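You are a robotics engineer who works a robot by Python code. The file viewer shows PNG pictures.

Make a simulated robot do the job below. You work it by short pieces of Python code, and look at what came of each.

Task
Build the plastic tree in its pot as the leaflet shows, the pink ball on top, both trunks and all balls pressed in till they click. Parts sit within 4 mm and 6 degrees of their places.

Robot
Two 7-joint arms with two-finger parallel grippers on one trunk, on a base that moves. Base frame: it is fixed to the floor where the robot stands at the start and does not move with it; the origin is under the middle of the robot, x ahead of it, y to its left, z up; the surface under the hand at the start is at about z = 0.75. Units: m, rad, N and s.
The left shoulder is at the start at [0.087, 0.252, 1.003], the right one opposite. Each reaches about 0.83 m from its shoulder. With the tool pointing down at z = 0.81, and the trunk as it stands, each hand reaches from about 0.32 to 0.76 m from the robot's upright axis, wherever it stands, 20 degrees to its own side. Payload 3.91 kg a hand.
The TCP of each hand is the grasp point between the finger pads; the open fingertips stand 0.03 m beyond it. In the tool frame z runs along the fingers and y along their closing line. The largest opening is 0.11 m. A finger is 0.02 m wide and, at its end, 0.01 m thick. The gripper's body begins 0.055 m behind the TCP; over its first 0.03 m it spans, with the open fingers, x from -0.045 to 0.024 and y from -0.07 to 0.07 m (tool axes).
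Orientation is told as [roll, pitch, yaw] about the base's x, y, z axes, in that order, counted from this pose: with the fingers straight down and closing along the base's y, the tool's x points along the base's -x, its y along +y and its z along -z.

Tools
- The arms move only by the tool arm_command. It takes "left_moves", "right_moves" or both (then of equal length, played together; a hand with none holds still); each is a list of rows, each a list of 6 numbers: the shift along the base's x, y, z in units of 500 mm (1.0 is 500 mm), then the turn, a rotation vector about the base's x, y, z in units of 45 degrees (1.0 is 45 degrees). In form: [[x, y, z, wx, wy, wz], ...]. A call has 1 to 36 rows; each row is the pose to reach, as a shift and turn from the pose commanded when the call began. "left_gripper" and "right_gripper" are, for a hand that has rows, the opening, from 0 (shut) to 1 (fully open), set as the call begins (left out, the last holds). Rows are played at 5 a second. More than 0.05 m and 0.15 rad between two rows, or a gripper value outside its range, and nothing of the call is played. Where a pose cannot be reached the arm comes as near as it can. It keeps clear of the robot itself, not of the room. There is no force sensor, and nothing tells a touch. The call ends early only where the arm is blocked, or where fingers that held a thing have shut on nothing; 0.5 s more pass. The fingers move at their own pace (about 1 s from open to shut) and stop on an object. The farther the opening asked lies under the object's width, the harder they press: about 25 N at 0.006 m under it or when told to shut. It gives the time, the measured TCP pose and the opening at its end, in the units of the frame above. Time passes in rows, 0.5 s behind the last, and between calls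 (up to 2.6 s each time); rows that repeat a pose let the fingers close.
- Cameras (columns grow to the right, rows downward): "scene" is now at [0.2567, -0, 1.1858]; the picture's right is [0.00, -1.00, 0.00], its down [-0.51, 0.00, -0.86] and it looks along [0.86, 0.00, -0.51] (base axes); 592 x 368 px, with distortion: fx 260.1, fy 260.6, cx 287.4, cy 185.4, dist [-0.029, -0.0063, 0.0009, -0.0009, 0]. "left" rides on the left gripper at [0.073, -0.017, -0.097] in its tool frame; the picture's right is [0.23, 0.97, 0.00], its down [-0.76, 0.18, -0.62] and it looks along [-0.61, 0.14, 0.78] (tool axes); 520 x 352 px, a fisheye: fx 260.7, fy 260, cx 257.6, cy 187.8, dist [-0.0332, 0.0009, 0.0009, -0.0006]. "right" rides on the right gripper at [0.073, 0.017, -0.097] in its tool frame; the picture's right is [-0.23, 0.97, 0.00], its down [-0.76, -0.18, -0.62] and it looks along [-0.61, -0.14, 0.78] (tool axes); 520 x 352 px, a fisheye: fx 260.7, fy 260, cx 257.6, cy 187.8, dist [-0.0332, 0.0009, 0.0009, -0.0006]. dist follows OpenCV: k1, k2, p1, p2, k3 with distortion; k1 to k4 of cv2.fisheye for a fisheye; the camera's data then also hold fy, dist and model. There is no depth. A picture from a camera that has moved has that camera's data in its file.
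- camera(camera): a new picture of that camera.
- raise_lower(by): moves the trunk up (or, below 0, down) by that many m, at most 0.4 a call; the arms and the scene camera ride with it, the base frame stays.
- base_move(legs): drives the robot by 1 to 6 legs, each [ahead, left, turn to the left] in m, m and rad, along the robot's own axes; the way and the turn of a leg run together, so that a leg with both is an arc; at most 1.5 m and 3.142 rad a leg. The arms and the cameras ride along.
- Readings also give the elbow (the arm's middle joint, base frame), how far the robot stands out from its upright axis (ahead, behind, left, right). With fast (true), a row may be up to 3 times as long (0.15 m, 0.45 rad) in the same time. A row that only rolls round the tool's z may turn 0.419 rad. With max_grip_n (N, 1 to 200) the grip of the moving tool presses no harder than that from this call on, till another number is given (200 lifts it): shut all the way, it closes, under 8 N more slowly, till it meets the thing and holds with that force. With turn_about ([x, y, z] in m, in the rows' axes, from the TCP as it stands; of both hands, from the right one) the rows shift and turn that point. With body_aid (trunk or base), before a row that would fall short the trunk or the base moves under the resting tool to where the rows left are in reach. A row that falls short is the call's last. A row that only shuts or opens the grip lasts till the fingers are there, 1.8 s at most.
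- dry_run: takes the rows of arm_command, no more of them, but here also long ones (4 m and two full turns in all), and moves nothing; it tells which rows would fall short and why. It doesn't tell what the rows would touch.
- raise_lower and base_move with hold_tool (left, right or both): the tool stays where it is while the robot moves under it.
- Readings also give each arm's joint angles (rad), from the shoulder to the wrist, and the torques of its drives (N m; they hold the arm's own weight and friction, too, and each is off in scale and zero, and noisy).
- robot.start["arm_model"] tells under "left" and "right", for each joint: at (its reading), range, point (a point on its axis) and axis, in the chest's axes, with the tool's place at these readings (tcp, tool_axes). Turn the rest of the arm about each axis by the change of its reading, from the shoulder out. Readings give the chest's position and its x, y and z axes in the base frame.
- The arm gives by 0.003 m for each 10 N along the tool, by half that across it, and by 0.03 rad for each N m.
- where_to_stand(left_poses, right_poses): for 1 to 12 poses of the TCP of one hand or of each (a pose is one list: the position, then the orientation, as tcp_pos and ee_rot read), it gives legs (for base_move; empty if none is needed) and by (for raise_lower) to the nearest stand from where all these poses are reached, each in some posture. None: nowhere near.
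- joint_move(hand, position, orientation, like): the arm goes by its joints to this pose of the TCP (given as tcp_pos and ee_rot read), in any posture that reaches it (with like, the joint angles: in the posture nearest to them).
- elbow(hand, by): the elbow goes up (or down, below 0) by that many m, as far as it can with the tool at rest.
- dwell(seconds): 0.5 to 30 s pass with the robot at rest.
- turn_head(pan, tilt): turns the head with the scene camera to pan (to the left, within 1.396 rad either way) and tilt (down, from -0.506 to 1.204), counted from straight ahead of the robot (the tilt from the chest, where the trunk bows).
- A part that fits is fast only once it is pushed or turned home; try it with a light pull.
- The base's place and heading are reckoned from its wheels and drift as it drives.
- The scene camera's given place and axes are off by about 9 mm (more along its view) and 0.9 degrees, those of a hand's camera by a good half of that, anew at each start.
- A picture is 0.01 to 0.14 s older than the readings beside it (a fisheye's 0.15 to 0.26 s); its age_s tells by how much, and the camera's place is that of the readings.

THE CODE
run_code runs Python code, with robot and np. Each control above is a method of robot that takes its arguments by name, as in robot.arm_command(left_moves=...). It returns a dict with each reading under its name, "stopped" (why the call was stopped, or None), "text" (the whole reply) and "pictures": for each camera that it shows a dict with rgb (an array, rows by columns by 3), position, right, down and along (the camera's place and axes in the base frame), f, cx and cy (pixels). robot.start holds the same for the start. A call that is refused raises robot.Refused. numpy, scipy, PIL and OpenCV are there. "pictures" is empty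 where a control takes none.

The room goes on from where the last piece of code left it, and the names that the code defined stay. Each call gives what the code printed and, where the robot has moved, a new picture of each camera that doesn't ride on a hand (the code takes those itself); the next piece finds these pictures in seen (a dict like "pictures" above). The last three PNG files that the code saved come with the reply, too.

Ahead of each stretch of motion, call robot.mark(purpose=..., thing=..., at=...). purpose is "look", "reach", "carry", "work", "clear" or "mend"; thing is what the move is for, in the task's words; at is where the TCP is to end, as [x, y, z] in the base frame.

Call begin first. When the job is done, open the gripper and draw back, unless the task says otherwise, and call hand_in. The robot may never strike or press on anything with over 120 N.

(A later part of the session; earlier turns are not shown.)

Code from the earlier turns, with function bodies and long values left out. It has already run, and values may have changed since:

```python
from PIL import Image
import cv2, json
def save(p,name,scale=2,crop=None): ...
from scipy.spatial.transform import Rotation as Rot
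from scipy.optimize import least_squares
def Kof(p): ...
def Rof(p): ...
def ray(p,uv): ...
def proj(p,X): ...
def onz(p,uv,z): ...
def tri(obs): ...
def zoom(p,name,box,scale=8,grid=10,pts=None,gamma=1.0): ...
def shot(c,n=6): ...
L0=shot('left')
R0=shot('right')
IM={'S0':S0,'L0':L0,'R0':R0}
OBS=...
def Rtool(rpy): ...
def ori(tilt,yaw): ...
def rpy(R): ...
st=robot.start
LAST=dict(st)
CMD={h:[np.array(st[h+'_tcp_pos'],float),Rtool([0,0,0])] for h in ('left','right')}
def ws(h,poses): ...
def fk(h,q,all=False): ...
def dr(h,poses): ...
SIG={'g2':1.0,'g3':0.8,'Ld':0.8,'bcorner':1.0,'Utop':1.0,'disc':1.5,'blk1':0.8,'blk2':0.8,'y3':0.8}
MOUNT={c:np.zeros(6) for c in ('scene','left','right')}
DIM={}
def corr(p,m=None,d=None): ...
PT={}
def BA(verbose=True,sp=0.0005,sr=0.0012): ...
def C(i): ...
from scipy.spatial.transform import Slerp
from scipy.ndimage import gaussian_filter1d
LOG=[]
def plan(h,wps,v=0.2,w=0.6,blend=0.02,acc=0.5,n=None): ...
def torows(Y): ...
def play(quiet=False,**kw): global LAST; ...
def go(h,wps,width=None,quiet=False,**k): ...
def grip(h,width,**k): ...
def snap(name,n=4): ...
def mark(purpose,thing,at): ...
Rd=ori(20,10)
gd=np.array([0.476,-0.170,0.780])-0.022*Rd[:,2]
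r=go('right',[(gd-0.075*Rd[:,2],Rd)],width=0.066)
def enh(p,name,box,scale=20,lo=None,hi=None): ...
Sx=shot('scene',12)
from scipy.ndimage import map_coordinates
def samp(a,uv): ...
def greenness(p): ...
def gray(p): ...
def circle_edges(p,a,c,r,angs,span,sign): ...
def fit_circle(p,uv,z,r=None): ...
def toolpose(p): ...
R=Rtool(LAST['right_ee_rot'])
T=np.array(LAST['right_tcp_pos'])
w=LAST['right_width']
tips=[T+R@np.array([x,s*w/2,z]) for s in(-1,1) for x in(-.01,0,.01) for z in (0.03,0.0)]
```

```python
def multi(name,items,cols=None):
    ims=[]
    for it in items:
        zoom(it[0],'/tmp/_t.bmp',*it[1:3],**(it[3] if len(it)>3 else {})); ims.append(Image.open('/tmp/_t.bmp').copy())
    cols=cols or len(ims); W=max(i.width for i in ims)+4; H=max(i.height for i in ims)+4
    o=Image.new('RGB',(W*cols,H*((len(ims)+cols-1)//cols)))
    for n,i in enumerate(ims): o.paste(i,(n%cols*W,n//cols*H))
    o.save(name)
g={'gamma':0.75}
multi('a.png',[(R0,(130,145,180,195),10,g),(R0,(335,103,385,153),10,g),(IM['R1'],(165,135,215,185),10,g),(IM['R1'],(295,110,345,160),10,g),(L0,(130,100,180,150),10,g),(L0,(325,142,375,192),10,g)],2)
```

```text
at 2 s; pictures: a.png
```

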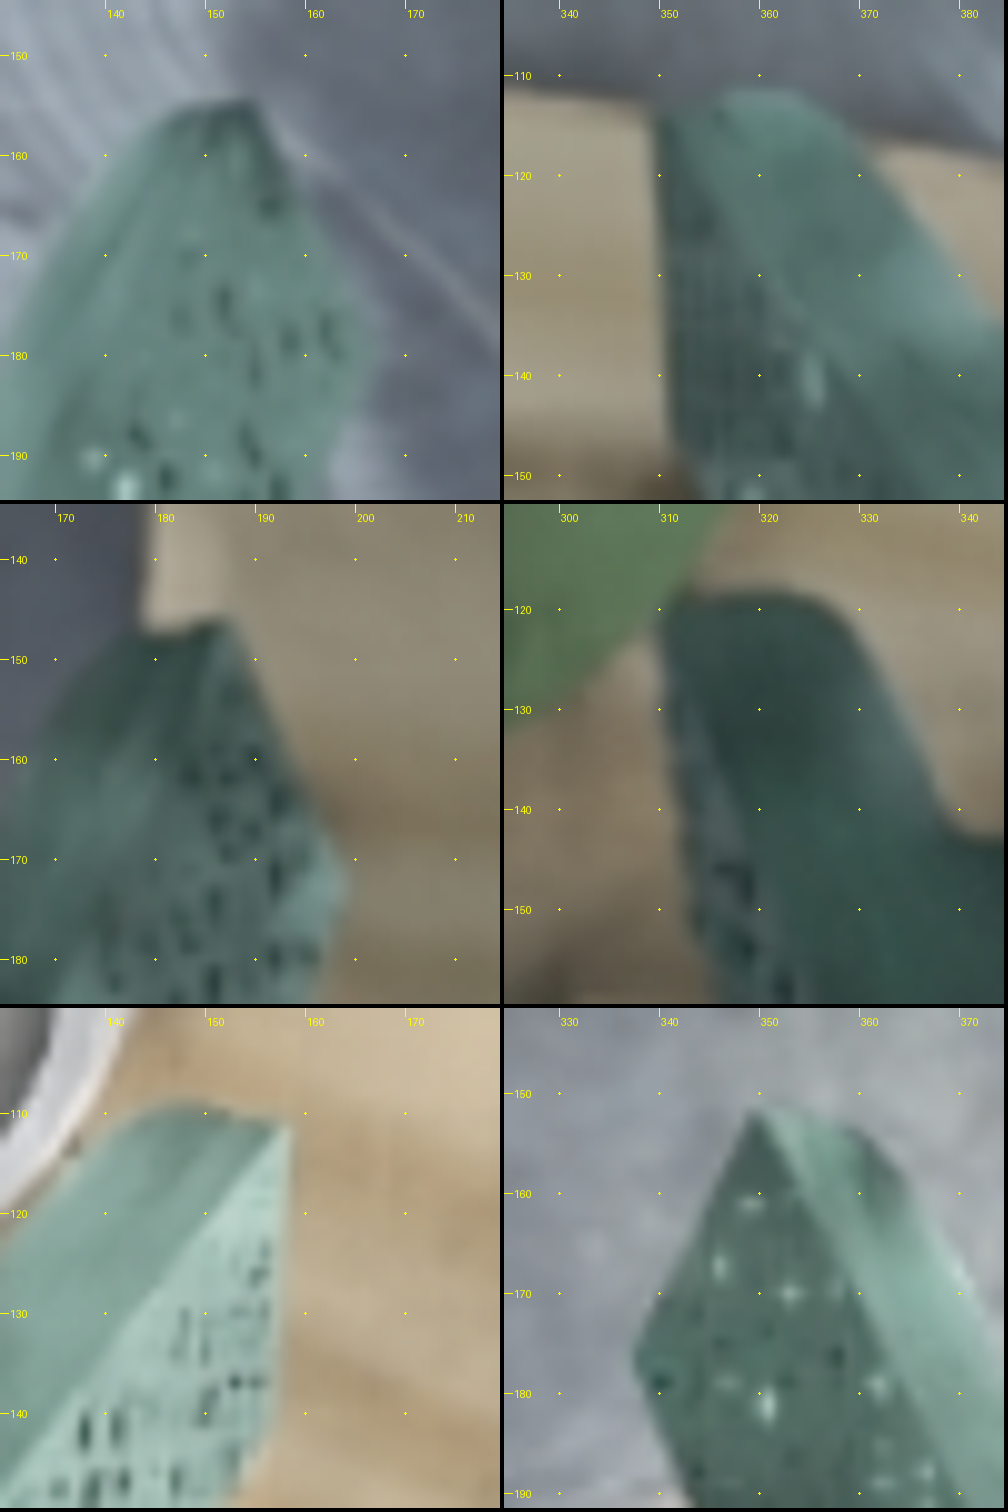

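```python
def CM(h):
    s=1 if h=='left' else -1
    a=np.arctan2(0.017,0.073); sa,ca=np.sin(a)*s,np.cos(a); sb,cb=0.6232,np.sqrt(1-.6232**2)
    M=np.array([[sa,ca,0],[-cb*ca,cb*sa,-sb],[-sb*ca,sb*sa,cb]]).T
    return np.array([0.073,-0.017*s,-0.097]),M
def toolpose(p):
    t,M=CM(p['cam']); R=Rof(p)@M.T
    return p['position']-R@t,R
def toolcam(h,m=None):
    t,M=CM(h); q=dict(IM['L0']); q['cam']=h; q['position']=t; q['right'],q['down'],q['along']=M.T
    return corr(q,m)
FO={'right':[(.11,-1,1,155.2,154.2),(.11,-1,-1,167.3,178.5),(.11,1,1,349,113.5),(.11,1,-1,351.2,147.5),(.066,-1,1,187.5,146),(.066,-1,-1,199.5,172),(.066,1,1,309.5,119.5),(.066,1,-1,313.5,152)],
    'left':[(.11,-1,1,158.8,111.2),(.11,-1,-1,156.7,143.5),(.11,1,1,349.5,151.2),(.11,1,-1,337.3,176)]}
FG=np.array([0.01,0,0.03])
CON=[]   # constraints: (function of the dict of points, sigma)
def BA(verbose=True,sp=0.0003,sr=0.0008):
    global FG
    cams=['scene','left','right']; names=[k for k in OBS if len(OBS[k])>1]
    ims=sorted({i for k in names for i,_ in OBS[k]})
    x0=np.r_[np.concatenate([MOUNT[c] for c in cams]),np.concatenate([DIM.get(i,np.zeros(6)) for i in ims]),np.zeros(3),np.concatenate([tri([(corr(IM[i]),uv) for i,uv in OBS[k]])[0] for k in names])]
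    by={}
    for i in ims:
        b=[(j,uv,SIG.get(k,0.4)) for j,k in enumerate(names) for ii,uv in OBS[k] if ii==i]
        by[i]=([x[0] for x in b],np.array([x[1] for x in b]),np.array([x[2] for x in b])[:,None])
    pri=np.r_[[.005,.005,.009],[.009]*3,[.003,.003,.005],[.005]*3,[.003,.003,.005],[.005]*3]
    pri=np.r_[pri,np.concatenate([np.array([sp]*3+[sr]*3)*(0.3 if i[0]=='S' else 1) for i in ims]),[.002,.002,.0007]]
    n0=len(pri)
    def f(x):
        X=x[n0:].reshape(-1,3); r=[x[:n0]/pri]
        for n,i in enumerate(ims):
            c=cams.index(IM[i]['cam'])
            q=corr(IM[i],x[6*c:6*c+6],x[18+6*n:24+6*n])
            r.append(((proj(q,X[by[i][0]])-by[i][1])/by[i][2]).ravel())
        D=dict(zip(names,X))
        for fn,sg in CON: r.append(np.atleast_1d(fn(D))/sg)
        a,g,zt=x[n0-3:n0]+[0.01,0,0.03]
        for c,h in ((1,'left'),(2,'right')):
            o=np.array(FO[h]); Q=np.c_[o[:,2]*a,o[:,1]*(o[:,0]/2+g),np.full(len(o),zt)]
            r.append(((proj(toolcam(h,x[6*c:6*c+6]),Q)-o[:,3:])/[0.4,0.8]).ravel())
        return np.concatenate(r)
    s=least_squares(f,x0,x_scale=0.001,loss='soft_l1',f_scale=2.0,ftol=1e-5)
    x=s.x; Cv=np.linalg.inv(s.jac.T@s.jac); sd=np.sqrt(np.diag(Cv))
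    for c in range(3): MOUNT[cams[c]]=x[6*c:6*c+6]; print(cams[c],x[6*c:6*c+6],'+-',sd[6*c:6*c+6])
    FG=x[n0-3:n0]+[0.01,0,0.03]; print('finger',FG,'res',np.abs(s.fun[-2*sum(map(len,FO.values())):]).max().round(1))
    for n,i in enumerate(ims): DIM[i]=x[18+6*n:24+6*n]
    for j,k in enumerate(names):
        PT[k]=x[n0+3*j:n0+3*j+3]
        if verbose is True or (verbose and k in verbose): print(k,PT[k],'+-',(sd[n0+3*j:n0+3*j+3]*1000).round(1),' '.join('%s(%.1f,%.1f)'%(i,*(proj(C(i),PT[k])[0]-uv)) for i,uv in OBS[k]))
    print('cost',s.cost,len(s.fun)-len(x))
CON.append((lambda D:D['disc'][:2]-D['discC'][:2],0.0002))
CON.append((lambda D:np.array([D[k][2]-D['La'][2] for k in('Lb','Lc','Ld')]),0.001))
CON.append((lambda D:np.array([D[k][2]-D['Ua'][2] for k in('Ub','Uc')]),0.001))
CON.append((lambda D:np.array([D[k][2]-D['ublk'][2] for k in('bcorner','blk1','bc2')]),0.0005))
CON.append((lambda D:np.array([D[k][2]-D['y1'][2] for k in('y2','y3')]),0.0003))
BA()
for i in ('R0','R1','L0'): print(i,toolpose(IM[i])[0],rpy(toolpose(IM[i])[1]))
```

```text
scene [ 0.0028  0.0056  0.0046 -0.0071 -0.0076  0.0061] +- [0.0021 0.002  0.0016 0.0043 0.0041 0.0022]
left [ 0.0017  0.0032  0.0007 -0.0056  0.003  -0.0014] +- [0.0006 0.0008 0.0011 0.0046 0.0036 0.0021]
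right [ 0.0041  0.001   0.0034 -0.0061 -0.0014 -0.0049] +- [0.0004 0.0007 0.0012 0.0029 0.0026 0.0027]
finger [0.0099 0.0012 0.0298] res 2.9
pot [0.5696 0.0633 0.8484] +- [1.4 0.9 1.8] S0(-0.1,0.2) L0(-0.1,0.1)
Ltop [0.6571 0.2384 0.9289] +- [1.8 0.8 2. ] S0(-0.1,0.1) L0(-0.1,0.1)
La [0.5798 0.196  0.9005] +- [1.2 0.7 1.8] S0(-0.1,0.1) L0(-0.1,0.1)
Lb [0.6138 0.3152 0.9002] +- [1.6 1.  2. ] S0(0.1,-0.4) L0(0.1,-0.2)
Lc [0.6974 0.161  0.9008] +- [1.8 0.9 1.8] S0(0.1,0.1) L0(0.1,0.0)
Ld [0.7315 0.28   0.9005] +- [2.8 1.4 2. ] S0(0.0,-0.0) L0(0.0,-0.0)
bcorner [0.5668 0.3603 0.7635] +- [2.  1.9 1.9] S0(-0.6,-0.4) L0(-0.3,-0.8) R0(0.1,1.1)
blk1 [0.6303 0.2237 0.7636] +- [2.1 1.4 1.9] S0(0.2,0.1) L0(0.2,0.1)
blk2 [0.6322 0.2228 0.7928] +- [2.7 1.4 3.7] S0(-0.0,0.0) L0(-0.0,0.0)
Ua [ 0.5702 -0.0606  0.8769] +- [1.6 0.8 1.6] S0(0.3,0.0) L0(0.0,0.1) R0(-0.1,-0.0) S1(-0.3,0.1)
Ub [ 0.5484 -0.1345  0.8771] +- [1.7 0.9 1.7] S0(0.2,0.1) L0(0.4,-0.1) R0(0.4,0.4) S1(0.3,0.1)
Uc [ 0.6441 -0.0821  0.8763] +- [2.  1.  1.7] S0(-0.3,-0.1) L0(-0.2,-0.0) S1(0.1,0.0)
Utop [ 0.597  -0.1083  0.9117] +- [2.7 1.8 2.6] S0(-0.4,-0.3) L0(0.2,-0.2) S1(0.5,0.1)
y1 [ 0.7421 -0.0375  0.8149] +- [2.8 1.3 2.3] S0(0.0,0.1) L0(0.0,0.1)
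pink [ 0.7274 -0.0925  0.8156] +- [2.9 1.5 2.5] S0(-0.0,0.1) L0(-0.1,0.1)
y2 [ 0.7109 -0.1476  0.8149] +- [2.7 1.6 2.3] S0(-0.0,0.0) L0(-0.0,0.0)
y3 [ 0.6941 -0.2035  0.8149] +- [3.  2.3 2.3] S0(-0.1,-0.2) L0(-0.1,-0.1)
g3 [0.7827 0.0992 0.8204] +- [4.5 1.7 3.9] S0(-0.0,0.0) L0(-0.0,0.0)
disc [ 0.4795 -0.167   0.7906] +- [1.7 0.5 1.8] R0(0.1,0.1) R1(0.1,-0.1)
g2 [0.802  0.169  0.8202] +- [6.1 1.9 5.2] S0(-0.2,0.5) L0(-0.2,0.3)
discC [ 0.4795 -0.167   0.7669] +- [1.7 0.5 2. ] R0(-0.2,-0.2) R1(0.0,-0.0) S1(-0.0,-0.1)
bc2 [ 0.4012 -0.2122  0.7636] +- [1.1 0.8 1.9] R0(0.0,0.7) R1(-0.0,-0.3)
ublk [ 0.5697 -0.1232  0.7636] +- [2.  0.8 1.8] R1(-0.3,0.1) S1(-0.3,-0.3) R0(0.0,-0.8)
y4hole [ 0.6808 -0.2601  0.7841] +- [9.7 4.8 9.1] S1(0.0,-0.1) R0(-0.0,-0.1)
cost 26.324603182324264 78
R0 [ 0.3436 -0.1183  1.0641] [ 0.0006 -0.0001 -0.0007]
R1 [ 0.4415 -0.1776  0.8699] [-0.0048 -0.3465  0.1721]
L0 [0.5287 0.2561 1.0455] [-0.0009 -0.0002 -0.0004]
at 2 s; pictures: none, as the robot has not moved
```

```python
def true(h):
    p=robot.camera(camera=h)['pictures'][h]; p['cam']=h; return toolpose(p)
CMD['right'][0]=CMD['right'][0]+np.array([-0.002,-0.0017,0.0])
CMD['left'][0]=toolpose(IM['L0'])[0].copy()
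gd=np.array([0.4795,-0.167,0.7825])-0.021*Rd[:,2]
mark('reach','grass disc',gd)
go('right',[(gd,Rd)],v=0.12)
print(true('right')[0])
snap('R2')
grip('right',0.0)
print(true('right')[0])
snap('R3');snap('S3')
multi('a.png',[(IM['R2'],(130,40,400,260),3,g),(IM['R3'],(130,40,400,260),3,g)])
```

```text
right t 3.4 cmd [ 0.4724 -0.1682  0.8022] err mm [2.1 2.3 0.1] rot err [-0.003  0.004 -0.004] w 0.0663 q [ 2.09  0.82 -1.54  2.24 -1.98  1.48 -1.88]
[ 0.4714 -0.167   0.8032]
right t 4.4 cmd [ 0.4724 -0.1682  0.8022] err mm [ 1.7 -0.2 -0.5] rot err [-0.003  0.004 -0.004] w 0.0 q [ 2.09  0.83 -1.54  2.24 -1.98  1.48 -1.88]
[ 0.4721 -0.1685  0.8029]
at 4 s; pictures: scene, a.png
```

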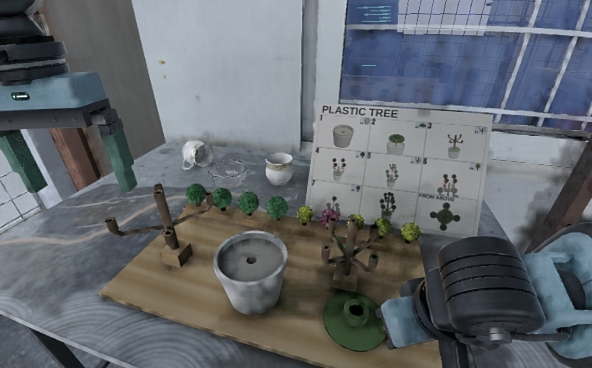

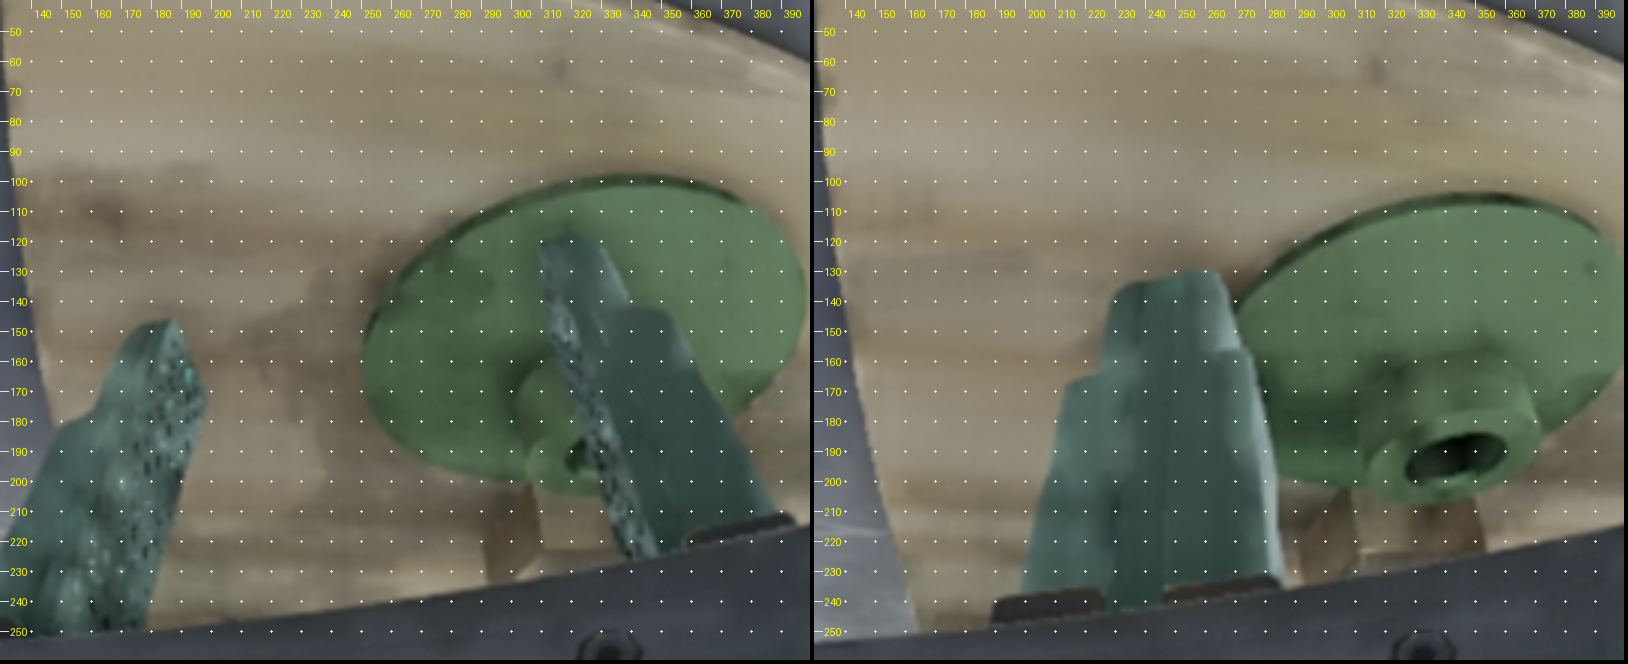

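```python
for l,c in LOG: print(l['time'],l['right_joint torques'],l['right_tcp_pos'],l['stopped'])
print(LAST['text'])
snap('R4');snap('S4');snap('L4')
print(np.abs(IM['R4']['rgb'].astype(float)-IM['R3']['rgb']).mean())
save(IM['R4'],'a.png',2.5)
zoom(IM['S4'],'b.png',(290,200,450,368),6,gamma=0.75)
save(IM['L4'],'c.png',2)
for i,angs in (('S4',np.r_[np.arange(-40,200,5)]),('R4',np.r_[np.arange(60,260,5)]),('R2',np.r_[np.arange(60,330,5)]),('L4',np.arange(-60,120,5))):
    p=C(i); c=onz(C('S4'),[(353,321)],0.7669)[0]
    for sp in (0.012,0.006):
        e=circle_edges(p,greenness(p),c,0.053,angs,sp,-1)
        c,r_,m=fit_circle(p,e,0.7669)
    print(i,c,r_,m,len(e))
```

```text
2.0 [11.65, 1.32, 7.51, -0.2, -0.02, -0.15, 0.02] [0.4431, -0.1776, 0.8692] None
3.4 [12.57, 1.78, 7.77, 1.5, -0.02, -0.2, 0.02] [0.4745, -0.1659, 0.8023] None
4.4 [12.44, 1.96, 7.74, 1.28, 0.06, -0.18, -0.03] [0.4741, -0.1684, 0.8017] None
time: 4.4
left_tcp_pos: [0.527, 0.2567, 1.0457]
left_ee_rot: [0.0, 0.0, 0.0]
left_width: 0.1102
left_joint angles: [2.529, 0.742, -1.356, 1.559, 1.84, -2.009, 0.904]
left_joint torques: [16.36, -1.44, 7.07, -1.12, 0.15, -0.02, 0.03]
left_elbow: [0.3377, 0.4566, 1.0987]
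right_tcp_pos: [0.4741, -0.1684, 0.8017]
right_ee_rot: [-0.003, -0.345, 0.172]
right_width: 0.0
right_joint angles: [2.087, 0.827, -1.536, 2.243, -1.979, 1.475, -1.885]
right_joint torques: [12.44, 1.96, 7.74, 1.28, 0.06, -0.18, -0.03]
right_elbow: [0.3336, -0.479, 0.9795]
right joints allow a turn about the tool's z of: [5.236, -1.222]
trunk travel left (down, up): [-0.262, 0.252]
robot x, y, heading: [0.0025, -0.0016, 0.001]
stands out: [0.58, 0.32, 0.529, 0.541]
chest position: [0.0698, -0.0001, 1.016]
chest axes: [[0.8139, 0.0, -0.581], [0.0, 1.0, 0.0], [0.581, 0.0, 0.8139]]
head pan, tilt: [0.0, 0.531]
1.040513913170163
S4 [ 0.5157 -0.1101  0.7669] 0.05294442971152463 0.2988498089081318 48
R4 [ 0.5152 -0.1112  0.7669] 0.054429160494734445 0.37475967335003424 40
R2 [ 0.5089 -0.1151  0.7669] 0.053190437551321426 0.5608393190180034 54
L4 [ 0.5144 -0.1099  0.7669] 0.05388495654649457 0.2556774911912536 36
at 4 s; pictures: a.png, b.png, c.png
```

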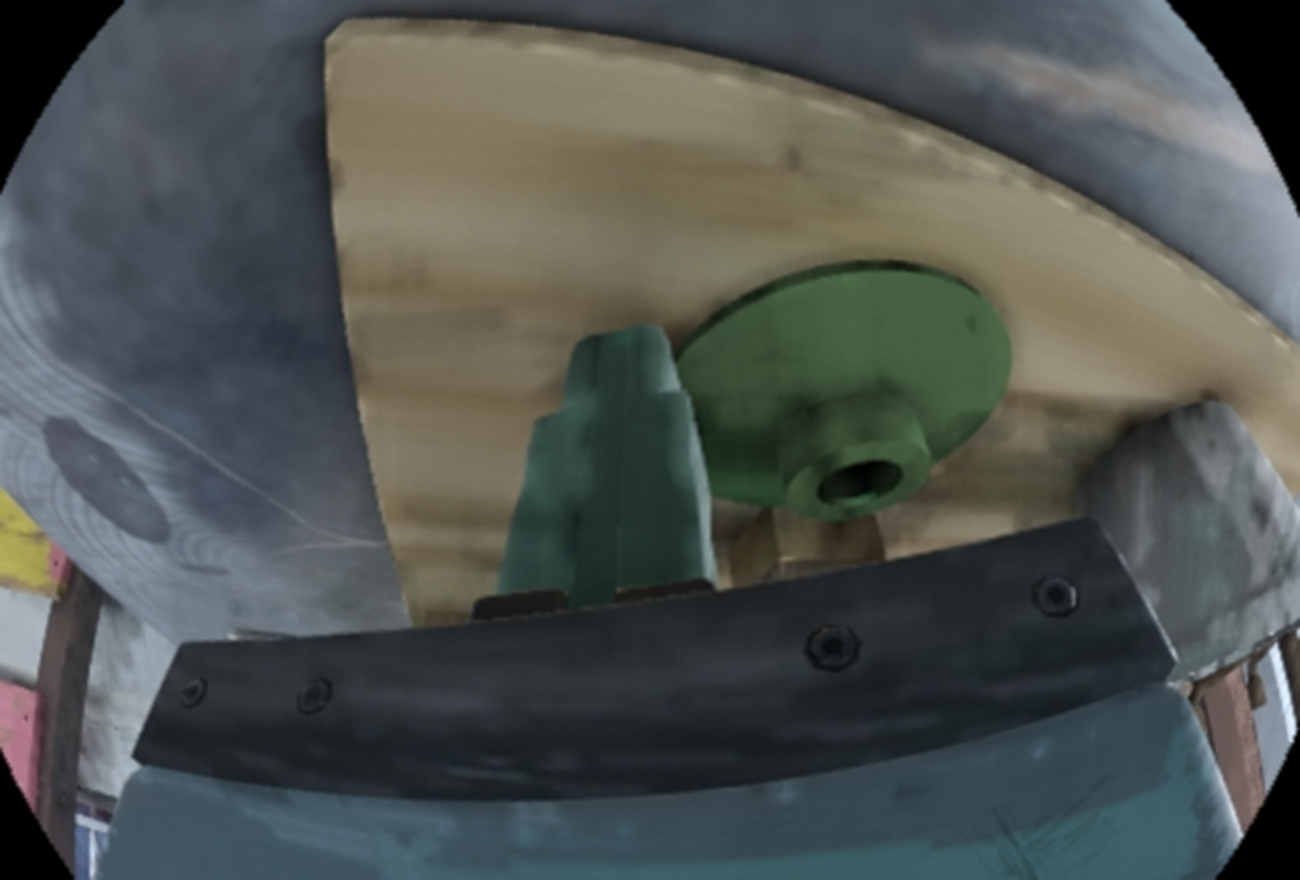

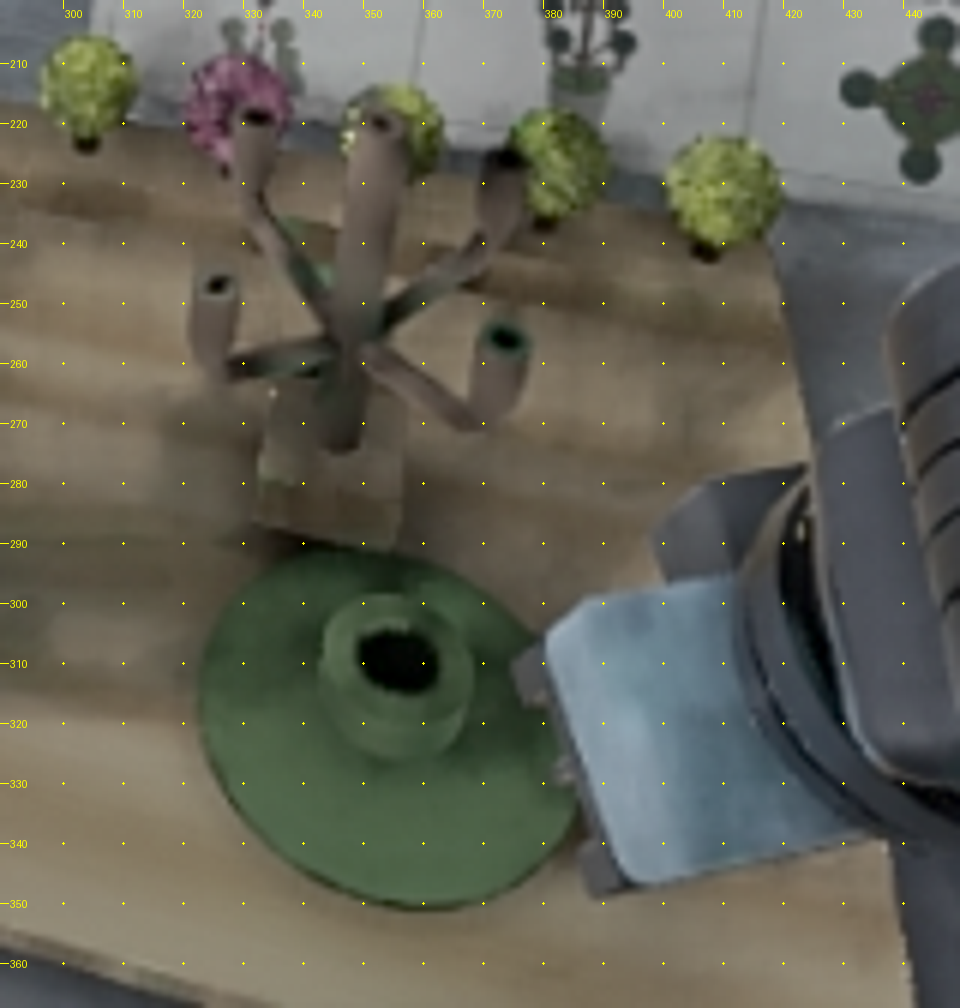

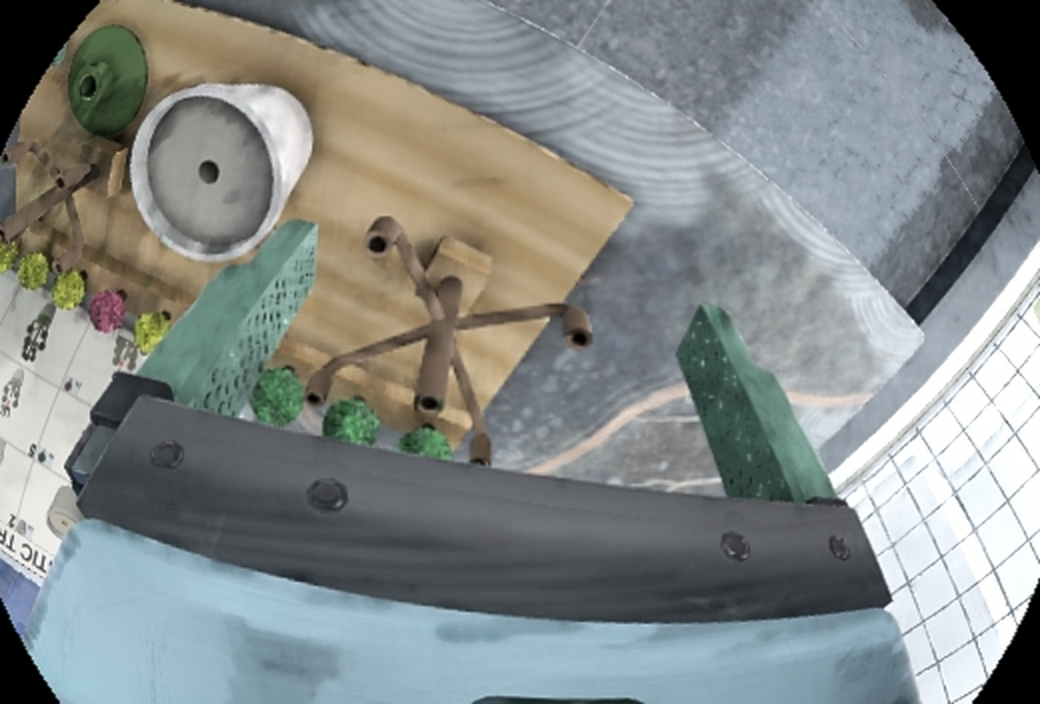

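```python
Rd=ori(30,5)
hub=np.array([0.5150,-0.1105,0.7825])
gd=hub-0.0215*Rd[:,2]
print(gd, 'lowest tip corner',(gd+Rd@[0.01,0,0.03])[2])
mark('mend','grass disc',gd)
go('right',[((0.468,-0.158,0.826),ori(23,9)),(gd-0.04*Rd[:,2]+[-0.003,0,-0.005],Rd),(gd,Rd)],width=0.066,v=0.11,blend=0.02)
print(true('right')[0])
snap('R5');snap('S5');snap('L5')
multi('a.png',[(IM['R5'],(130,40,400,260),4,{'gamma':.75,'pts':proj(C('R5'),[(0.515,-0.1105,0.7906)])}),(IM['L5'],(0,0,110,110),8,g)])
```

```text
[ 0.5043 -0.1114  0.8011] lowest tip corner 0.7701387840678322
right t 6.2 cmd [ 0.5043 -0.1114  0.8011] err mm [1.7 2.4 0.9] rot err [-0.003 -0.002  0.005] w 0.0663 q [ 2.09  0.63 -1.58  2.17 -2.2   1.5  -1.67]
[ 0.5046 -0.1106  0.8025]
at 6 s; pictures: scene
```

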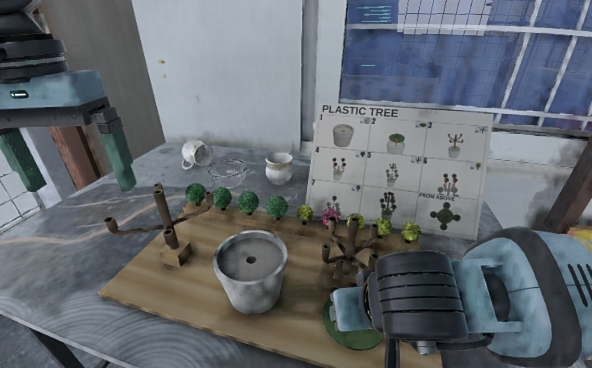

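View /workdir/runs/start0/a.png

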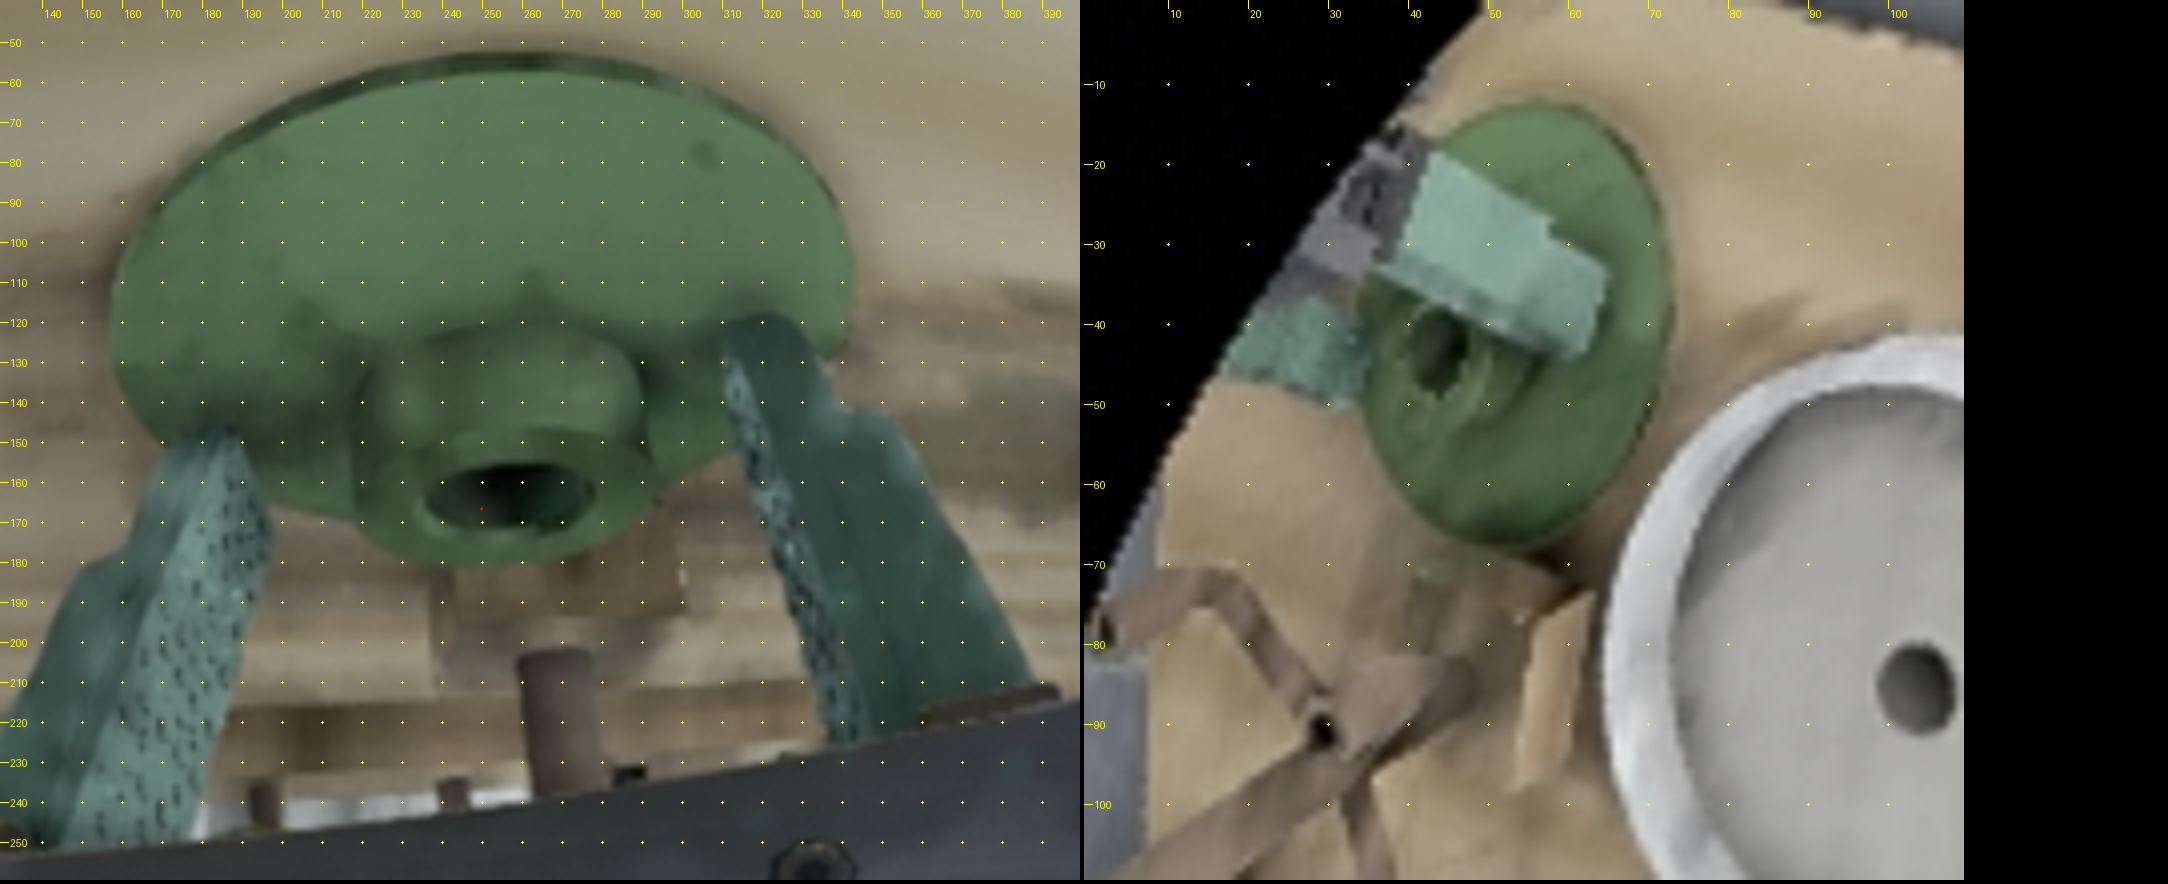

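```python
snap('R5b'); print(np.abs(IM['R5b']['rgb'].astype(float)-IM['R5']['rgb']).mean(),IM['R5b']['position'],IM['R5']['position'])
mark('reach','grass disc',gd)
grip('right',0.0)
print(true('right')[0])
snap('R6');snap('L6');snap('S6')
for i,angs in (('R5',np.r_[np.arange(95,265,5)]),('R5b',np.r_[np.arange(95,265,5)]),('R6',np.r_[np.arange(60,300,5)]),('L6',np.arange(-60,180,5))):
    p=C(i); c=np.array([0.515,-0.1105,0.7636 if i[0]=='R' else 0.7655])
    for sp in (0.012,0.006):
        e=circle_edges(p,greenness(p),c,0.053,angs,sp,-1)
        c,r_,m=fit_circle(p,e,c[2])
    print(i,c,r_,m,len(e))
def circ(c,r,n=72): 
    t=np.linspace(0,2*np.pi,n,endpoint=False); return np.array(c)+r*np.c_[np.cos(t),np.sin(t),0*t]
pc=PT['pot']
Q=np.r_[circ(pc+[0,0,0.015],0.0595),circ(pc+[0,0,0.015],0.0555),circ(pc,0.0545),circ(pc,0.008,16),circ([pc[0],pc[1],0.7636],0.046)]
multi('a.png',[(IM['S4'],(205,220,295,320),9,{'pts':proj(C('S4'),Q)}),(IM['L4'],(60,35,160,135),9,{'pts':proj(C('L4'),Q)})])
zoom(IM['R6'],'b.png',(130,40,400,260),3,gamma=.75,pts=proj(C('R6'),[(0.515,-0.1105,0.7906)]))
```

```text
1.842872231934732 [ 0.3918 -0.1034  0.8499] [ 0.3918 -0.1034  0.8499]
right t 7.4 cmd [ 0.5043 -0.1114  0.8011] err mm [0.7 0.4 3.1] rot err [ 0.001 -0.01   0.001] w 0.0385 q [ 2.09  0.64 -1.58  2.18 -2.21  1.5  -1.67]
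[ 0.5049 -0.1102  0.806 ]
R5 [ 0.5167 -0.1075  0.7636] 0.05286559125722868 0.16854425715803062 34
R5b [ 0.5169 -0.1075  0.7636] 0.053018996822779746 0.10412184799564114 34
R6 [ 0.5222 -0.1093  0.7636] 0.05553642390435044 0.5411939925837917 48
L6 [ 0.5182 -0.1105  0.7655] 0.05311826629579753 0.4587409272662525 48
at 7 s; pictures: scene, a.png, b.png
```

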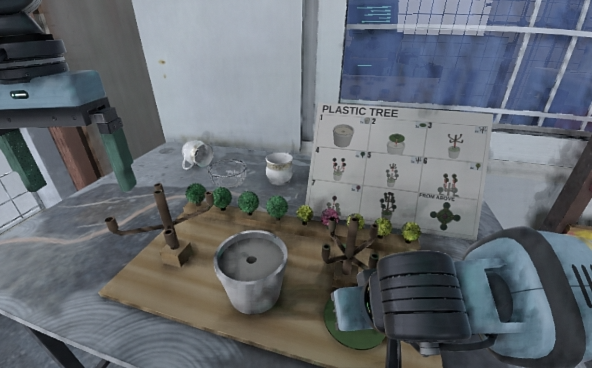

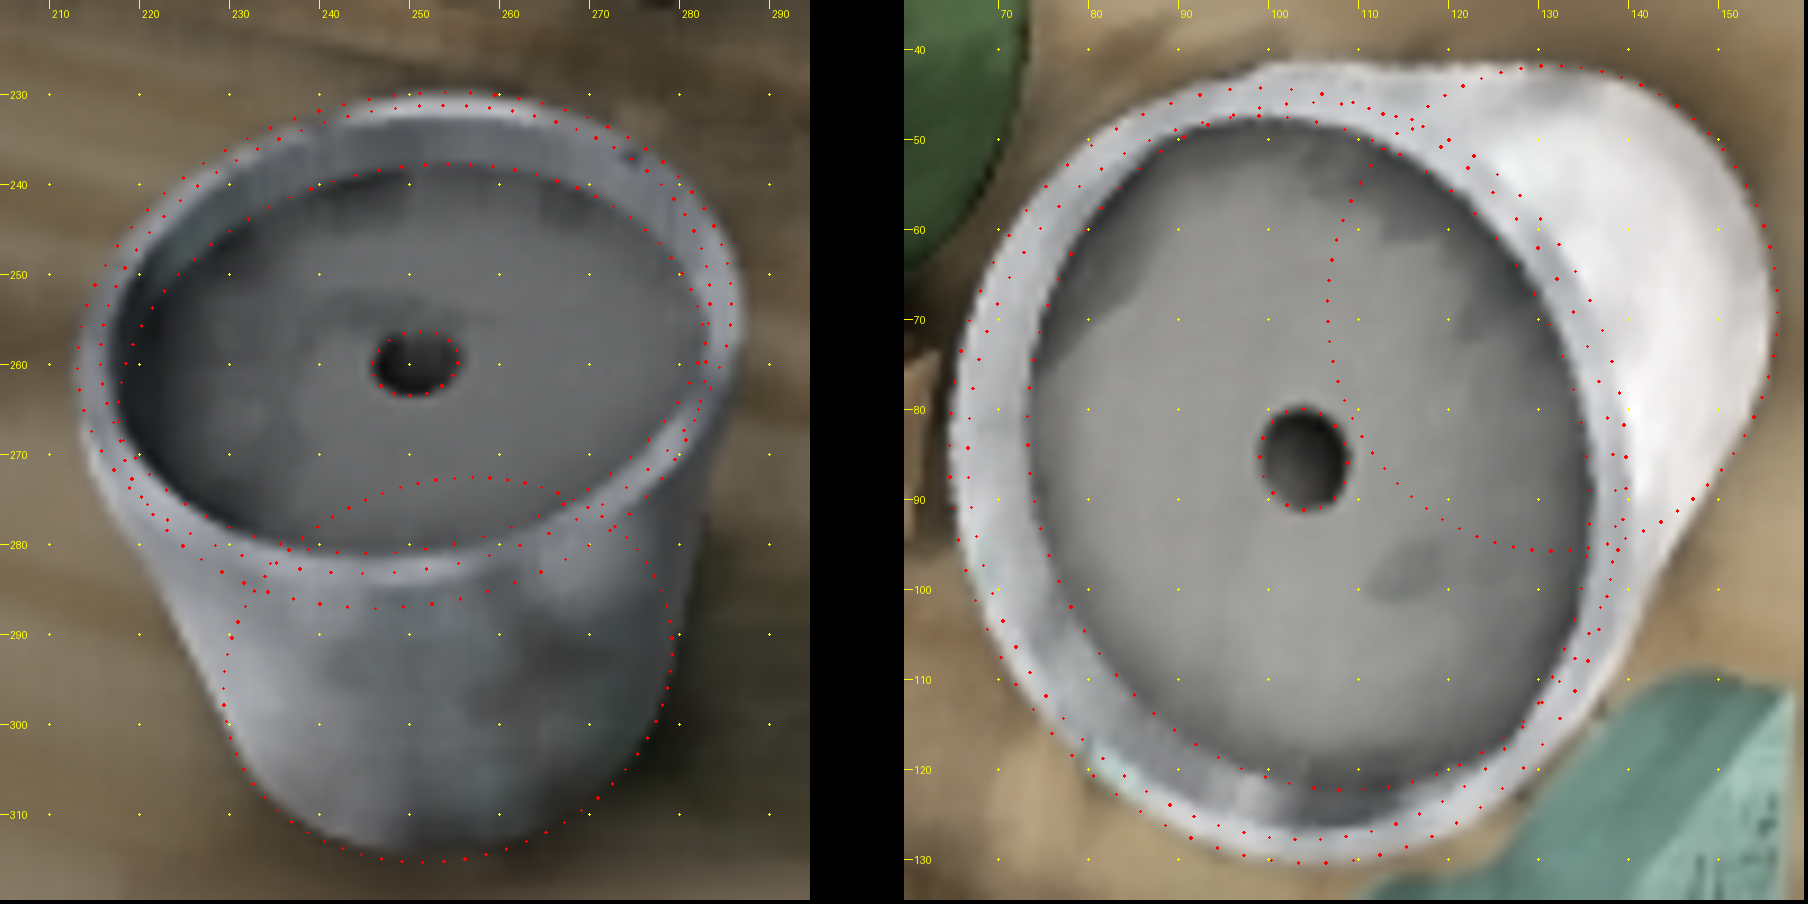

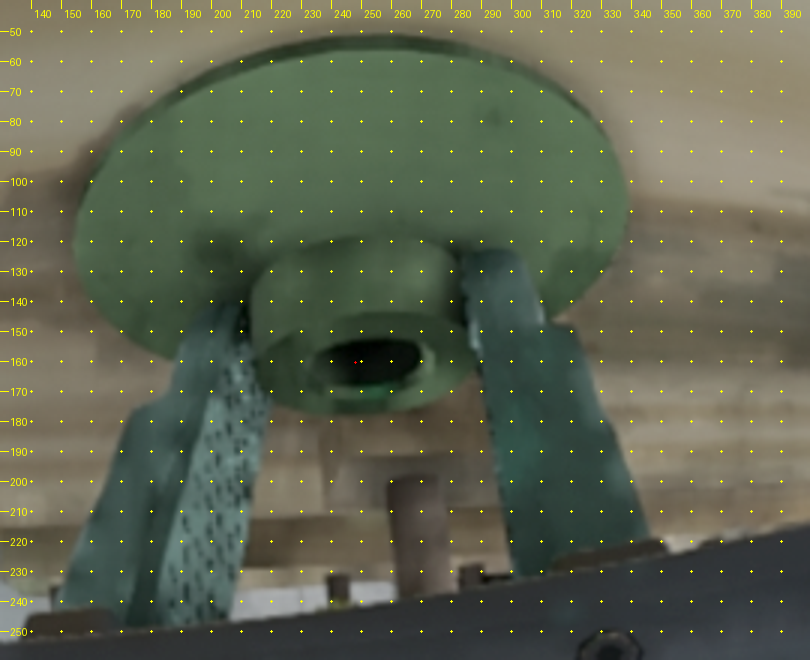

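```python
def fkb(h,l):
    p,R,pts=fk(h,l[h+'_joint angles'],True); A=np.array(l['chest axes']).T; c=np.array(l['chest position'])
    return c+A@p,A@R,c+pts@A.T
def jac(h,l):
    q=np.array(l[h+'_joint angles']); A=np.array(l['chest axes']).T; p0,R0_=fk(h,q); J=np.zeros((6,7))
    for i in range(7):
        d=q.copy(); d[i]+=1e-5; p,R=fk(h,d); J[:3,i]=A@(p-p0)/1e-5; J[3:,i]=A@Rot.from_matrix(R@np.linalg.inv(R0_)).as_rotvec()/1e-5
    return J
for l,c in LOG: print(l['time'],l['right_joint torques'],l['right_tcp_pos'],((fkb('right',l)[0]-c['right'][0])*1000).round(1),l['chest position'],l['right_joint angles'])
print(jac('right',LAST)[:3])
print(true('right'))
```

```text
2.0 [11.65, 1.32, 7.51, -0.2, -0.02, -0.15, 0.02] [0.4431, -0.1776, 0.8692] [-1.9 -1.6 -1.9] [0.0699, 0.0002, 1.0147] [2.211, 0.878, -1.424, 2.353, -1.782, 1.587, -1.852]
3.4 [12.57, 1.78, 7.77, 1.5, -0.02, -0.2, 0.02] [0.4745, -0.1659, 0.8023] [1.2 1.3 0.4] [0.0699, -0.0001, 1.016] [2.089, 0.824, -1.536, 2.241, -1.979, 1.477, -1.883]
4.4 [12.44, 1.96, 7.74, 1.28, 0.06, -0.18, -0.03] [0.4741, -0.1684, 0.8017] [ 0.4  0.7 -0.3] [0.0698, -0.0001, 1.016] [2.087, 0.827, -1.536, 2.243, -1.979, 1.475, -1.885]
6.2 [12.61, 1.9, 7.28, 0.74, -0.13, -0.17, -0.12] [0.506, -0.109, 0.802] [2.  0.3 0.9] [0.0701, 0.0, 1.0139] [2.091, 0.634, -1.581, 2.169, -2.201, 1.501, -1.674]
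7.4 [10.28, 1.85, 4.98, 0.68, 0.87, 0.26, -0.02] [0.505, -0.111, 0.8042] [0.9 1.  3.7] [0.0697, 0.0003, 1.0139] [2.093, 0.637, -1.578, 2.178, -2.206, 1.501, -1.67]
[[ 0.1975  0.1407  0.1286 -0.3145 -0.1632  0.0012 -0.    ]
 [ 0.0001 -0.4366  0.1249  0.1519  0.0039 -0.1897  0.    ]
 [ 0.4192 -0.0138  0.3623  0.0315 -0.0962 -0.0096 -0.    ]]
(array([ 0.5049, -0.1102,  0.806 ]), array([[-0.8571, -0.0906,  0.5071],
       [-0.0781,  0.9959,  0.0459],
       [-0.5092, -0.0003, -0.8607]]))
at 7 s; pictures: none, as the robot has not moved
```

```python
T,R=toolpose(IM['R5b'])
disc_t=R.T@(np.array([0.5165,-0.1095,0.7636])-T); disc_t[1]=0; print(disc_t)
def at(X,R,off): return (np.array(X,float)-R@off,R)
Rp=ori(30,50)
wps=[at((0.502,-0.107,0.785),ori(30,6),disc_t),at((0.470,-0.072,0.832),ori(30,16),disc_t),at((0.478,-0.02,0.897),ori(30,30),disc_t),at((0.5696,0.0633,0.895),Rp,disc_t),at((0.5696,0.0633,0.880),Rp,disc_t)]
mark('carry','grass disc',at((0.5696,0.0633,0.8484),Rp,disc_t)[0])
def hold(Y,n=1): return np.r_[Y,np.repeat(Y[-1:],n,0)]
play(right=plan('right',wps,v=0.15,blend=0.025,acc=0.3))
print(true('right')[0],LAST['right_joint torques'])
snap('R7');snap('L7');snap('S7')
multi('a.png',[(IM['S7'],(195,190,315,320),7,{'pts':proj(C('S7'),Q)}),(IM['L7'],(35,25,165,155),7,{'pts':proj(C('L7'),Q)})])
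zoom(IM['R7'],'b.png',(110,0,400,260),4,gamma=.75,pts=proj(C('R7'),Q))
```

```text
[0.0091 0.     0.0396]
right t 10.4 cmd [0.5619 0.0541 0.9189] err mm [ 2.8  0.2 -1.3] rot err [ 0.003 -0.002 -0.002] w 0.0382 q [ 2.22  0.26 -1.37  1.63 -1.78  1.31 -2.63]
[0.562  0.0533 0.9198] [16.57, 0.82, 8.94, 0.38, 0.17, -0.42, -0.02]
at 10 s; pictures: scene, a.png, b.png
```

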